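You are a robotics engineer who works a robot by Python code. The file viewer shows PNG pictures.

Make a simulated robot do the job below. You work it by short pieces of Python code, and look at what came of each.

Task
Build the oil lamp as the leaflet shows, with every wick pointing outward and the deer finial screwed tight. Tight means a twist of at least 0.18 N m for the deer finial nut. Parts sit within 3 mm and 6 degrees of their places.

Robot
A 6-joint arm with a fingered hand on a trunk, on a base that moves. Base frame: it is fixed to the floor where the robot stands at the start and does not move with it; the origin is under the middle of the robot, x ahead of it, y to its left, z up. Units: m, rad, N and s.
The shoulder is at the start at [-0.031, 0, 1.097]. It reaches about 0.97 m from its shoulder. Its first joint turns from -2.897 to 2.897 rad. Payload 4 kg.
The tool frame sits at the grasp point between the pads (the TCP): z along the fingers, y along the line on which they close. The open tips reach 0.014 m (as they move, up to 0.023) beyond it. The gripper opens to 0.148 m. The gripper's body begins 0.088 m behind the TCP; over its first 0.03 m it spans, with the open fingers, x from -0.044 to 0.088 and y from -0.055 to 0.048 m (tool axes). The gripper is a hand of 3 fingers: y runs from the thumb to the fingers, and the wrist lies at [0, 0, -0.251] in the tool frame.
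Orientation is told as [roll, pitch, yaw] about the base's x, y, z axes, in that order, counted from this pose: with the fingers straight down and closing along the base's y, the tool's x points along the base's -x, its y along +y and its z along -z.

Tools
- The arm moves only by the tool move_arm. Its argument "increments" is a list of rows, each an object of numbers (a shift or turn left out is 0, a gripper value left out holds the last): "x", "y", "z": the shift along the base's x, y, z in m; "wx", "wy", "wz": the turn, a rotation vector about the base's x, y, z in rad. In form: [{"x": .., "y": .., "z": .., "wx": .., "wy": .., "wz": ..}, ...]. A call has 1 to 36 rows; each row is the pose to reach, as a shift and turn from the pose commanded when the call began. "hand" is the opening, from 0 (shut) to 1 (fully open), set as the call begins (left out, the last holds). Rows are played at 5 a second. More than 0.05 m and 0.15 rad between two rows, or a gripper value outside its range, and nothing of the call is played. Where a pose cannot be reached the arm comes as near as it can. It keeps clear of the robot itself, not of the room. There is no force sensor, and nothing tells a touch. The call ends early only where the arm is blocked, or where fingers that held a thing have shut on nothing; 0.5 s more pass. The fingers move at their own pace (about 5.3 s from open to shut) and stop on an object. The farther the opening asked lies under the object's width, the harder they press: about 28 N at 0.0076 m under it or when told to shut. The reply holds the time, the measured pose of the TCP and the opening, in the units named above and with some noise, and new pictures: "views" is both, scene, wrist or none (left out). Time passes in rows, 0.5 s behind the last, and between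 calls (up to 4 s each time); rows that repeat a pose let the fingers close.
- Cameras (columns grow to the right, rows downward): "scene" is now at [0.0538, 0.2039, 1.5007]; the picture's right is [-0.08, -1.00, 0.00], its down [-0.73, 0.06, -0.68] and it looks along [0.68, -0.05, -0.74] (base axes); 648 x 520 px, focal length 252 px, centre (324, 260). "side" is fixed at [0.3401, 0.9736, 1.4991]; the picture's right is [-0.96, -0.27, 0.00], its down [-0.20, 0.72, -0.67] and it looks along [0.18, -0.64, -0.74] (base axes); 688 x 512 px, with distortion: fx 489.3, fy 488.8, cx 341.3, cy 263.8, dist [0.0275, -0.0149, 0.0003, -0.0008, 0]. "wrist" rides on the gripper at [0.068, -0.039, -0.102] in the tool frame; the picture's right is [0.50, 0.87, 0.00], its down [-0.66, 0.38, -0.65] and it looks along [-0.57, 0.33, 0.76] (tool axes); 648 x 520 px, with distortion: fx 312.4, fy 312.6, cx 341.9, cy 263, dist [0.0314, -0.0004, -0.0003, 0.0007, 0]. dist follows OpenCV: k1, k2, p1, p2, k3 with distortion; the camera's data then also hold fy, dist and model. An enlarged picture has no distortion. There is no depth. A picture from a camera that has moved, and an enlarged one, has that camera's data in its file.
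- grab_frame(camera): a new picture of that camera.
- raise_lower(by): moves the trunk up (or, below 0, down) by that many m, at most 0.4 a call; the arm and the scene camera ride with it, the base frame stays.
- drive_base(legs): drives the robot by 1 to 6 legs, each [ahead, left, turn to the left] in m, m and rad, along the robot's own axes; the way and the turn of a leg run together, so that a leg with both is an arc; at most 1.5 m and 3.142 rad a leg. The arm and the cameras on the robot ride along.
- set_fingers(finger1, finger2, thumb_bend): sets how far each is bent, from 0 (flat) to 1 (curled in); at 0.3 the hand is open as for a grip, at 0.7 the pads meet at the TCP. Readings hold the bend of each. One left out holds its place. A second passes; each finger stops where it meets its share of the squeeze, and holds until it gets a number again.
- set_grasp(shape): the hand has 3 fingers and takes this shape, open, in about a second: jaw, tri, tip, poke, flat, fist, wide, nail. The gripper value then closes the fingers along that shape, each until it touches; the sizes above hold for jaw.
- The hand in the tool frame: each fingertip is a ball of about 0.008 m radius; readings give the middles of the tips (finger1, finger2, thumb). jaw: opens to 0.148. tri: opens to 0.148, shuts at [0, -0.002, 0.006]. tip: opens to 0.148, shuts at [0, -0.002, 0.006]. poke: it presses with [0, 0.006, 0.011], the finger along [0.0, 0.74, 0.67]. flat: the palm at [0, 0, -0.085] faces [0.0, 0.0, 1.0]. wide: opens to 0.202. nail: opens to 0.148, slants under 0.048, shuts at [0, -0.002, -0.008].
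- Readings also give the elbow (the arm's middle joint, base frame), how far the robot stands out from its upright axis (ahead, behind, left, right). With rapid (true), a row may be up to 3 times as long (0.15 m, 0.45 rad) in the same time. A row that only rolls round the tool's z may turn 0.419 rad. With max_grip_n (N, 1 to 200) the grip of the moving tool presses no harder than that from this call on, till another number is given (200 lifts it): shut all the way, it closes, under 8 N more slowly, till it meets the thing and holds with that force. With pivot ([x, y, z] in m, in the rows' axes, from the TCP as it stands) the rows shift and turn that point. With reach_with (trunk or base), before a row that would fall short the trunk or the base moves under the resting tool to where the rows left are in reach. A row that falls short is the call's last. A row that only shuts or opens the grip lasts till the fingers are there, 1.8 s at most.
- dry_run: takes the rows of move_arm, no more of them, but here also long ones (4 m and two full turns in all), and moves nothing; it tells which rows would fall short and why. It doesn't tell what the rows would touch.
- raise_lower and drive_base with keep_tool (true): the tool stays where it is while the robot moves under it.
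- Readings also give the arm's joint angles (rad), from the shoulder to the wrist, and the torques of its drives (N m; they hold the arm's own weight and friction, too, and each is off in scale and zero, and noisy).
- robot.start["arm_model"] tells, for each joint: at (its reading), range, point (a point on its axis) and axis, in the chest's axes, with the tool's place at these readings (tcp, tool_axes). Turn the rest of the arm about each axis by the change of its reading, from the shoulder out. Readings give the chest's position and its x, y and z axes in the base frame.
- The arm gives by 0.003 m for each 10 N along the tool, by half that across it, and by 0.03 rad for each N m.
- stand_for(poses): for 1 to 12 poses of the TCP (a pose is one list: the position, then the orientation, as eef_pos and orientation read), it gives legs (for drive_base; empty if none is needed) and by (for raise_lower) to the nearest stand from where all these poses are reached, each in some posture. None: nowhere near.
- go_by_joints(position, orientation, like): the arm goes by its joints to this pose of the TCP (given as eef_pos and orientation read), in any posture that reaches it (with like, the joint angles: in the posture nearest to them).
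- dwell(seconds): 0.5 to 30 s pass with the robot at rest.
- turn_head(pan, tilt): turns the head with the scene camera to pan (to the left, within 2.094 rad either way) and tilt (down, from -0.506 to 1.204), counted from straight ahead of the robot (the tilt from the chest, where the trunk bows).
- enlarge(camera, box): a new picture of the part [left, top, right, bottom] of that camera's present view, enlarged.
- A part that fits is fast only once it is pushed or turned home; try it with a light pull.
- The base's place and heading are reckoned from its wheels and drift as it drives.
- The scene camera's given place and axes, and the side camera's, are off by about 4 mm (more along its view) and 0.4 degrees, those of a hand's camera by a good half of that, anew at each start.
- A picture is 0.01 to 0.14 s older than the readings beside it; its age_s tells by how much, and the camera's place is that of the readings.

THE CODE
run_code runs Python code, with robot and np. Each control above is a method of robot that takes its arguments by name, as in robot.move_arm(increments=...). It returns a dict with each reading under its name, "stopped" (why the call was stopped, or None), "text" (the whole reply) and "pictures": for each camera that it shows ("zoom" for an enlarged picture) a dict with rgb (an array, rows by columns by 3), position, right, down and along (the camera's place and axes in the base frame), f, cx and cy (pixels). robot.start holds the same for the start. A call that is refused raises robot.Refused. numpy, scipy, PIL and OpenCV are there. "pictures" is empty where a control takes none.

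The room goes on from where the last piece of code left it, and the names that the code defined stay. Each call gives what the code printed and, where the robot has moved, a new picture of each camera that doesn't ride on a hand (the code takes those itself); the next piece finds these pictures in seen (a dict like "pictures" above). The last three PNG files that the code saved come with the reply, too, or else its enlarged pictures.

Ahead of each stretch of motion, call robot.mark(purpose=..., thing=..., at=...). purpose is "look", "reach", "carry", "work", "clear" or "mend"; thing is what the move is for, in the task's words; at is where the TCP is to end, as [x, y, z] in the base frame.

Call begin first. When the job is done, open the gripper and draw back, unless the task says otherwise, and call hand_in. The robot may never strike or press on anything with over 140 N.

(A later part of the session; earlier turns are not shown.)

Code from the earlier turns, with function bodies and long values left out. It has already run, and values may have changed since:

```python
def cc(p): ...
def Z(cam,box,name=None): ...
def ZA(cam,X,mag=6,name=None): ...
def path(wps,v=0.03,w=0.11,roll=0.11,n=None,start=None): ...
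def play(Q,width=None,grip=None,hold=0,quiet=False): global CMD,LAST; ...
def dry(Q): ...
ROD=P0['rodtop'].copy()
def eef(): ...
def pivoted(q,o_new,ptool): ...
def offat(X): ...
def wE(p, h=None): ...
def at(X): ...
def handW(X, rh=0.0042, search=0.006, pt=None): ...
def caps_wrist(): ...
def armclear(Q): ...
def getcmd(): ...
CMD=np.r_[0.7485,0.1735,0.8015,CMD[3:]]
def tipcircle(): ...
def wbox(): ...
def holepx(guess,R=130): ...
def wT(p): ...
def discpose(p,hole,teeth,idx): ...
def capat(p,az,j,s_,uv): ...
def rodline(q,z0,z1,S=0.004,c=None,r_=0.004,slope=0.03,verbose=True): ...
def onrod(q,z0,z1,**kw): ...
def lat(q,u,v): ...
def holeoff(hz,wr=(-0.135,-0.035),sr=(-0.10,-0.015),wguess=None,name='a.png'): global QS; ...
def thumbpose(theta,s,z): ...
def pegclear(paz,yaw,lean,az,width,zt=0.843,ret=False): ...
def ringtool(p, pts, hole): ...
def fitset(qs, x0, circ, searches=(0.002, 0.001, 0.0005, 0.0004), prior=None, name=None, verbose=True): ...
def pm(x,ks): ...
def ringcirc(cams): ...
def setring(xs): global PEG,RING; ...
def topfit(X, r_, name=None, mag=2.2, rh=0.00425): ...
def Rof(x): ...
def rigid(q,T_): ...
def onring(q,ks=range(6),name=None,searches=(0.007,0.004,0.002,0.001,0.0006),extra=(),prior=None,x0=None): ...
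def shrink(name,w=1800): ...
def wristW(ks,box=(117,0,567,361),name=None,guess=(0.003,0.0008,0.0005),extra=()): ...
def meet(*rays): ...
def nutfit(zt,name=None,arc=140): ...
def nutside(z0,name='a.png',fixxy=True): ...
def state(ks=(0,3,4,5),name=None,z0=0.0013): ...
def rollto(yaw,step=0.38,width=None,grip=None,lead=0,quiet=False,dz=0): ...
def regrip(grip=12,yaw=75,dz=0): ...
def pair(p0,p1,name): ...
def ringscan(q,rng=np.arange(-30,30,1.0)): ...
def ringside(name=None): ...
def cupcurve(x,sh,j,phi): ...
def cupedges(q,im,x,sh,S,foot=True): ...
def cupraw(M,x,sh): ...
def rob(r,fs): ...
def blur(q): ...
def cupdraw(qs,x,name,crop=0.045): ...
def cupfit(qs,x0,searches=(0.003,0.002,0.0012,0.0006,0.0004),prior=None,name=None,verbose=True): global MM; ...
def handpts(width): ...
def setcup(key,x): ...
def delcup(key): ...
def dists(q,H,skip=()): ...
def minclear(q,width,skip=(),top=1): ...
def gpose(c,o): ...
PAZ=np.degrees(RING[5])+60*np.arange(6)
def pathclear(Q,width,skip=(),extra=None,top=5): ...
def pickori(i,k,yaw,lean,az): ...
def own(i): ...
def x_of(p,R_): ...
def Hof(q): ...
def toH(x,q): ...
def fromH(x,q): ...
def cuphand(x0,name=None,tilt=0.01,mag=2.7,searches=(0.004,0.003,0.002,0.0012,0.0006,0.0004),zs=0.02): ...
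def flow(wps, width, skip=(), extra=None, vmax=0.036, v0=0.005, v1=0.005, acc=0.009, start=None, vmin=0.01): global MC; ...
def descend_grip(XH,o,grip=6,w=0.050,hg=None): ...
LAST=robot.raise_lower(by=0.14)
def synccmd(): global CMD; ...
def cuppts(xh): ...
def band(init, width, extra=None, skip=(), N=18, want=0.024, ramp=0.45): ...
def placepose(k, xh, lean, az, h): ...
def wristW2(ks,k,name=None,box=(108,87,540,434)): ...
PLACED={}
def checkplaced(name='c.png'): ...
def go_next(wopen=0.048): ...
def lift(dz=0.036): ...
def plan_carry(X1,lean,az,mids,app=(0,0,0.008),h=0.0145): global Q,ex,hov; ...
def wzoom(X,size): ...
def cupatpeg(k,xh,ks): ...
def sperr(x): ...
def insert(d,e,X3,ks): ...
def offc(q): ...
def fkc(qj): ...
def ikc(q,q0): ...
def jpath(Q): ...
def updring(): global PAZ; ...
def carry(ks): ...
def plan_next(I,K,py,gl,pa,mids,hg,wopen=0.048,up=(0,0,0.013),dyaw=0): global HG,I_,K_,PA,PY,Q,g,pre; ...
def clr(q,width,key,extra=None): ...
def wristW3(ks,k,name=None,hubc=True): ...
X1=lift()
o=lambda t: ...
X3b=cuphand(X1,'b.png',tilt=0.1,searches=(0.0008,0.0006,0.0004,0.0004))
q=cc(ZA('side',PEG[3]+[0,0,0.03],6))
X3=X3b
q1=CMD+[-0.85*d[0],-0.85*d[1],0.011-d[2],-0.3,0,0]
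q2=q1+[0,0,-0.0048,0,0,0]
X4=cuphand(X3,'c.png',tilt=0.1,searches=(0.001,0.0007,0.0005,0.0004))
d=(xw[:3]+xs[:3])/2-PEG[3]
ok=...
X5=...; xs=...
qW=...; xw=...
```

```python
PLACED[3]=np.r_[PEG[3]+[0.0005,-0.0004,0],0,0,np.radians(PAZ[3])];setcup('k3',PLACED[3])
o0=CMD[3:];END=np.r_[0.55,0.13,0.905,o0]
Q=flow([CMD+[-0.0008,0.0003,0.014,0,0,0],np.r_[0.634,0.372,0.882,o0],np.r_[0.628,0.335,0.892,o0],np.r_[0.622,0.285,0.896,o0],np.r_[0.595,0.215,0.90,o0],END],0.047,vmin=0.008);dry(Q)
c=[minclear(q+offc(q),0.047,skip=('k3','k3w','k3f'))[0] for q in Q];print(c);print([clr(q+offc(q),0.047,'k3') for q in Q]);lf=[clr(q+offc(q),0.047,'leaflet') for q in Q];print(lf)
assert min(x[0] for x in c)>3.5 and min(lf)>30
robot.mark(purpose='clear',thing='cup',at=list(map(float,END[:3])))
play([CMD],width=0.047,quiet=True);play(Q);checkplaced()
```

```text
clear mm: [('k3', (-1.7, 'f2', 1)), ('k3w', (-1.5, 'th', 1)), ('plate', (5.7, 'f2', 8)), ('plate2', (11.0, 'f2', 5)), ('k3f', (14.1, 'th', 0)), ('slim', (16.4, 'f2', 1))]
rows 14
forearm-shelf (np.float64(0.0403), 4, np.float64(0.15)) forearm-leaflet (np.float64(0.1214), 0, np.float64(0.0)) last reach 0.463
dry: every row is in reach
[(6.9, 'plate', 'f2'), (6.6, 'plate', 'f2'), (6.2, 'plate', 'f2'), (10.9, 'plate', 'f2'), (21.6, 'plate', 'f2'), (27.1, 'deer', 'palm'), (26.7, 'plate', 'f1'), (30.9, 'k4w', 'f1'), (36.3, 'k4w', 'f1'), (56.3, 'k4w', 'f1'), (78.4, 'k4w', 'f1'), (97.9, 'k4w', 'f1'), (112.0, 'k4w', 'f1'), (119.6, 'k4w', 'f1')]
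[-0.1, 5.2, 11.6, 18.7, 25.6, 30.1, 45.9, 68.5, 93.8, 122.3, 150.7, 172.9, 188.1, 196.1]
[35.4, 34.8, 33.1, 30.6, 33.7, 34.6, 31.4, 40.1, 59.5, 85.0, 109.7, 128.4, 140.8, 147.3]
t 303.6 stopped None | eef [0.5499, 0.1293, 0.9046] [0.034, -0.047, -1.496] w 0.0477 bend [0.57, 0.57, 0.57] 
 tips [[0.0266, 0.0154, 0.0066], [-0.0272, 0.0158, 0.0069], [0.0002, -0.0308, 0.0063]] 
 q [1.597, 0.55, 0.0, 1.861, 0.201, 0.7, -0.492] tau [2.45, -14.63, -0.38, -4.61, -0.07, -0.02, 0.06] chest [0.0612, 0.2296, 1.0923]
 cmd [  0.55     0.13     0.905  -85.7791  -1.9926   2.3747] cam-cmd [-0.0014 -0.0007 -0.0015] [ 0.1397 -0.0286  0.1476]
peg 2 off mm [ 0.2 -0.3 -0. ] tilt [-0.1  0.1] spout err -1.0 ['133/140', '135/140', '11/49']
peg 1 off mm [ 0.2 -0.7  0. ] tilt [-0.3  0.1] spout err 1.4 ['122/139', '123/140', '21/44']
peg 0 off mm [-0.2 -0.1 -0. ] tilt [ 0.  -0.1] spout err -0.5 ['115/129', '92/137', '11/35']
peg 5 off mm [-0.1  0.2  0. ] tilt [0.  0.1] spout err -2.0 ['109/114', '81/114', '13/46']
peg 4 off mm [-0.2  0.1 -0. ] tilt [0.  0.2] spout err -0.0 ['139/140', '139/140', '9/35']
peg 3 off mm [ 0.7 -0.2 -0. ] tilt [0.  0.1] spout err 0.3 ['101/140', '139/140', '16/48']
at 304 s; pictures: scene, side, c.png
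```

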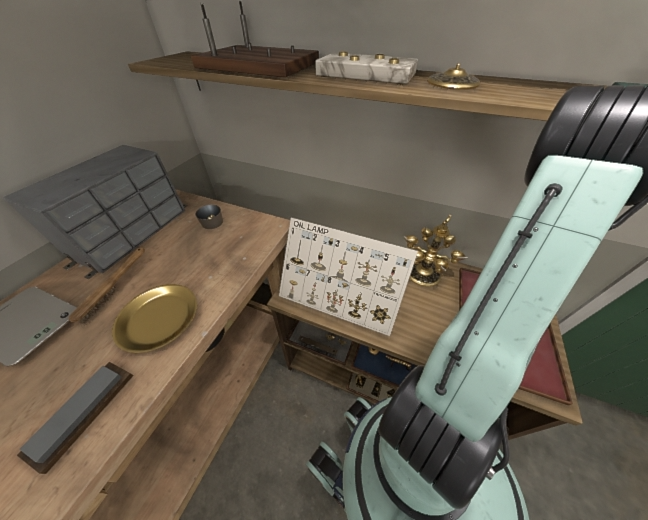

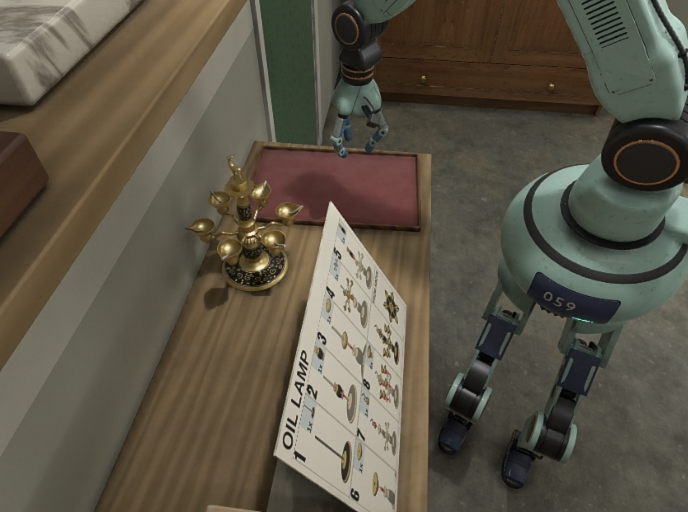

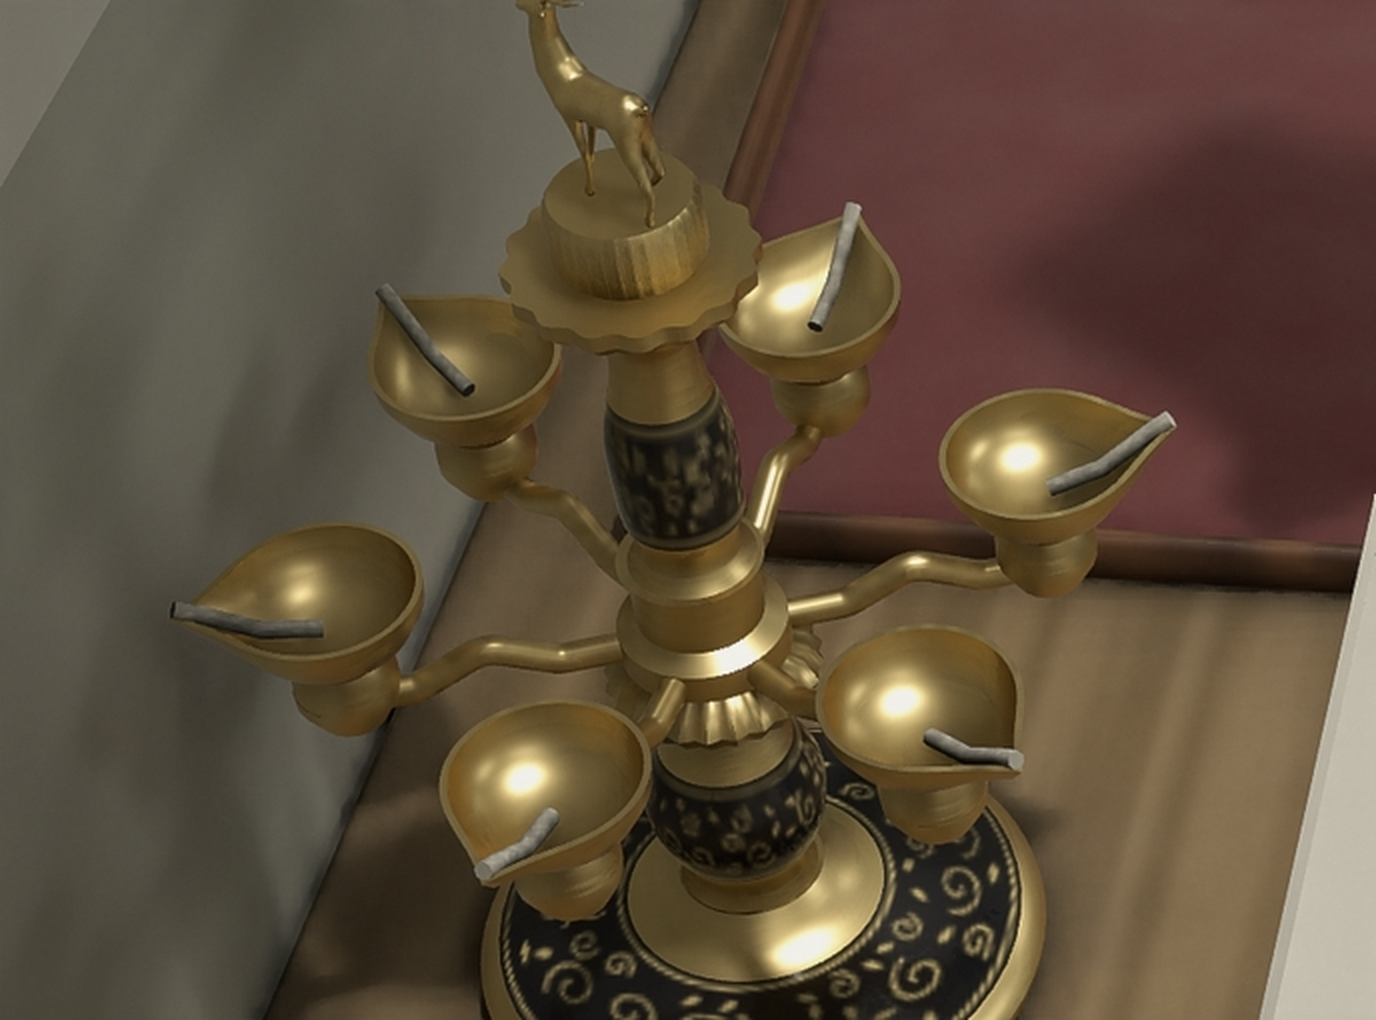

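```python
Z('scene',[272,212,428,337],'a.png');Z('scene',[385,205,493,292],'b.png');ZA('side',ROD+[0,0,-0.07],3.3,'c.png');None
```

```text
at 304 s; pictures: a.png, b.png, c.png
```

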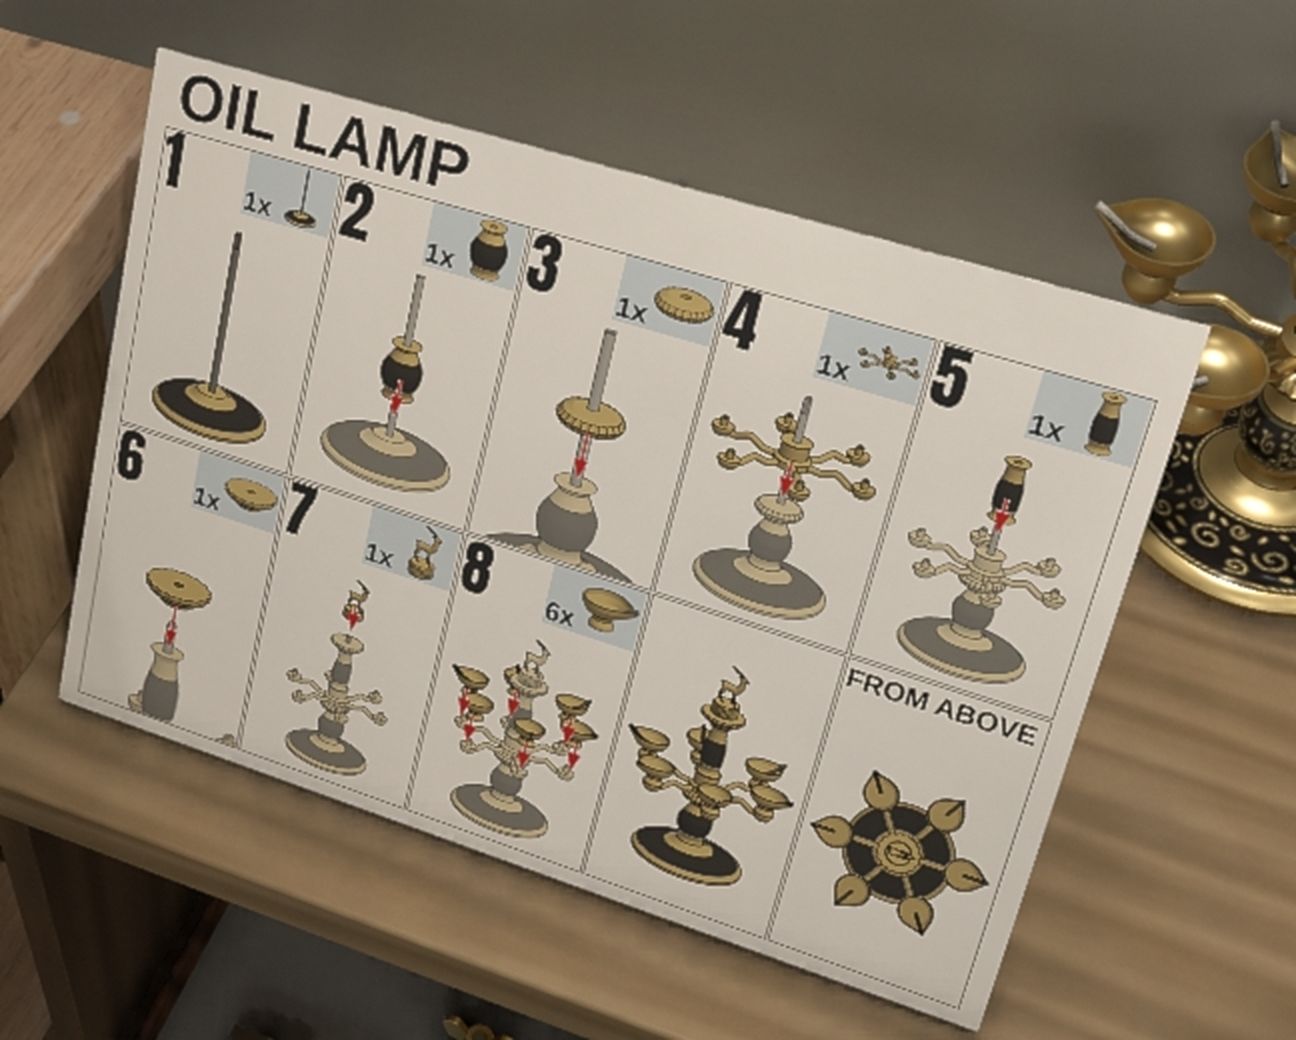

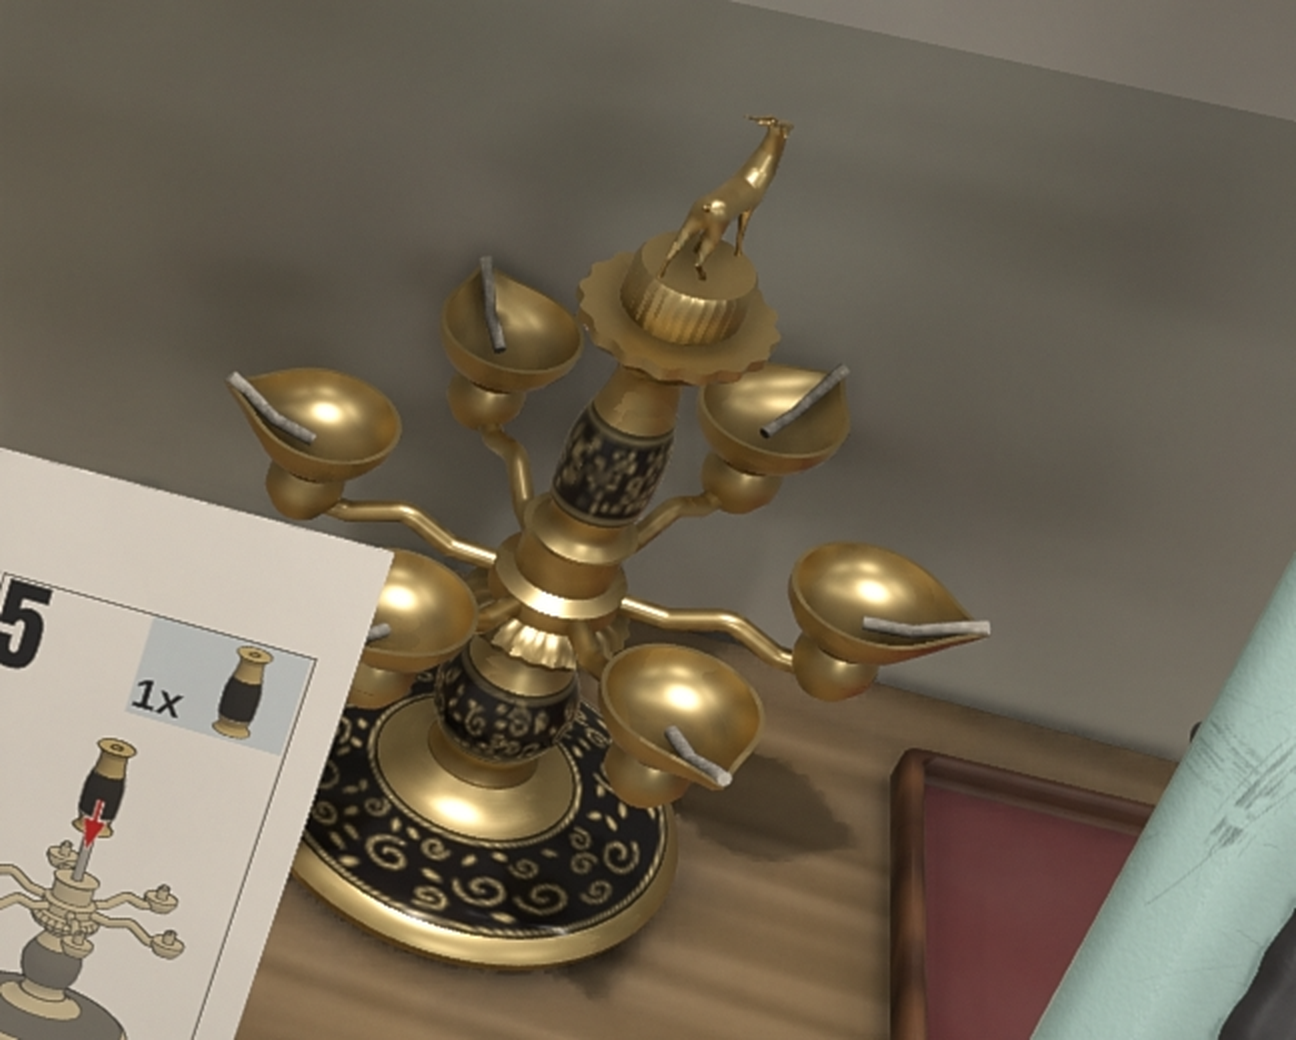

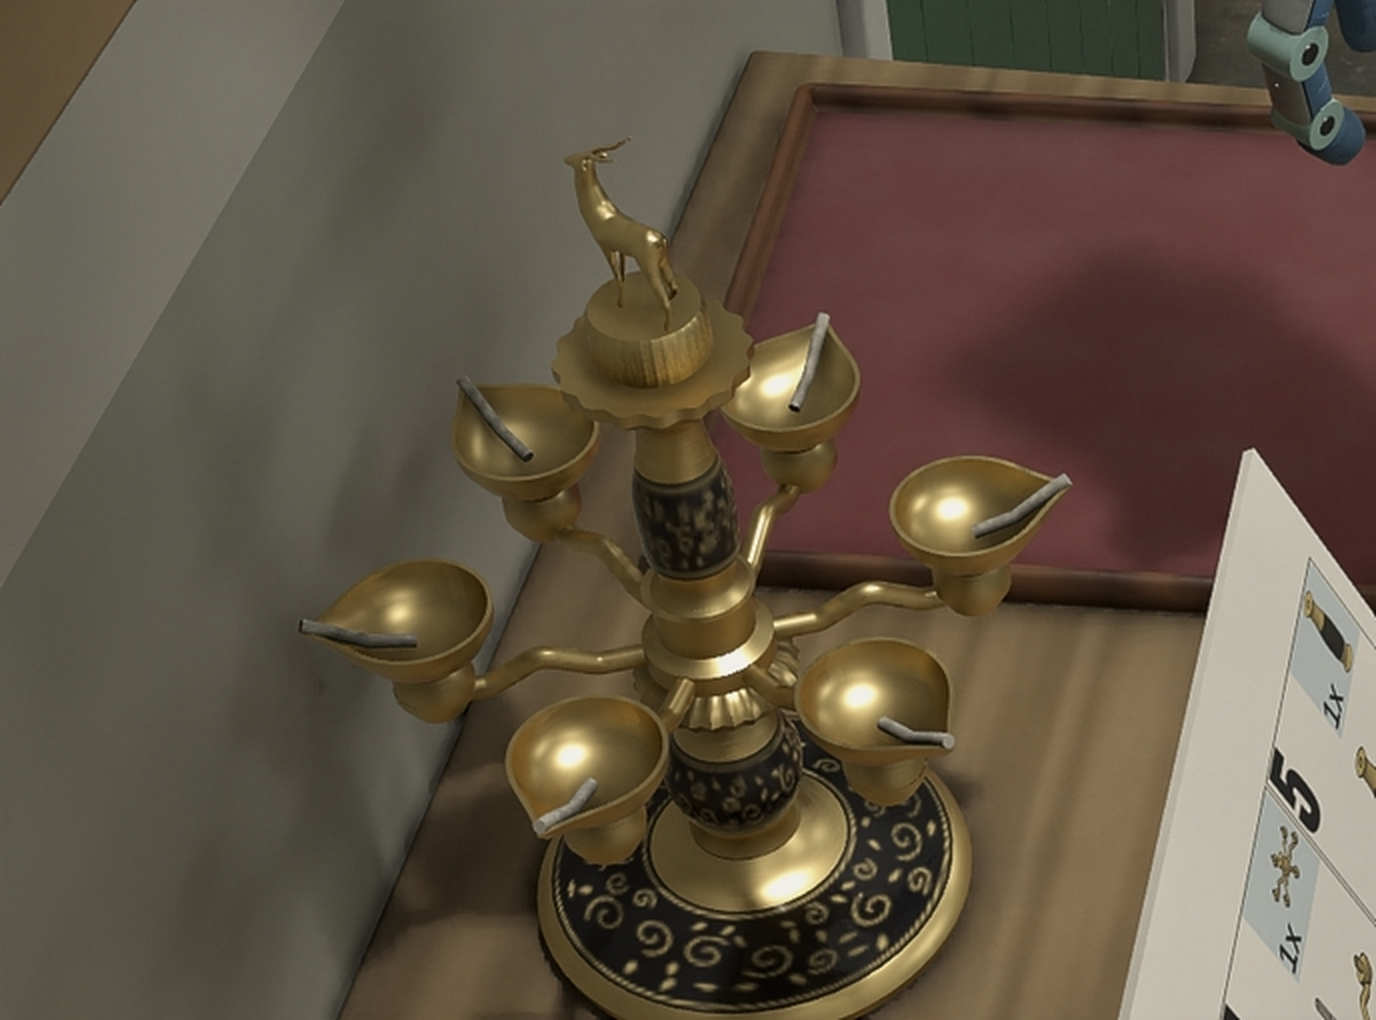

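Request:
hand_in()

```text
Handed in.
```

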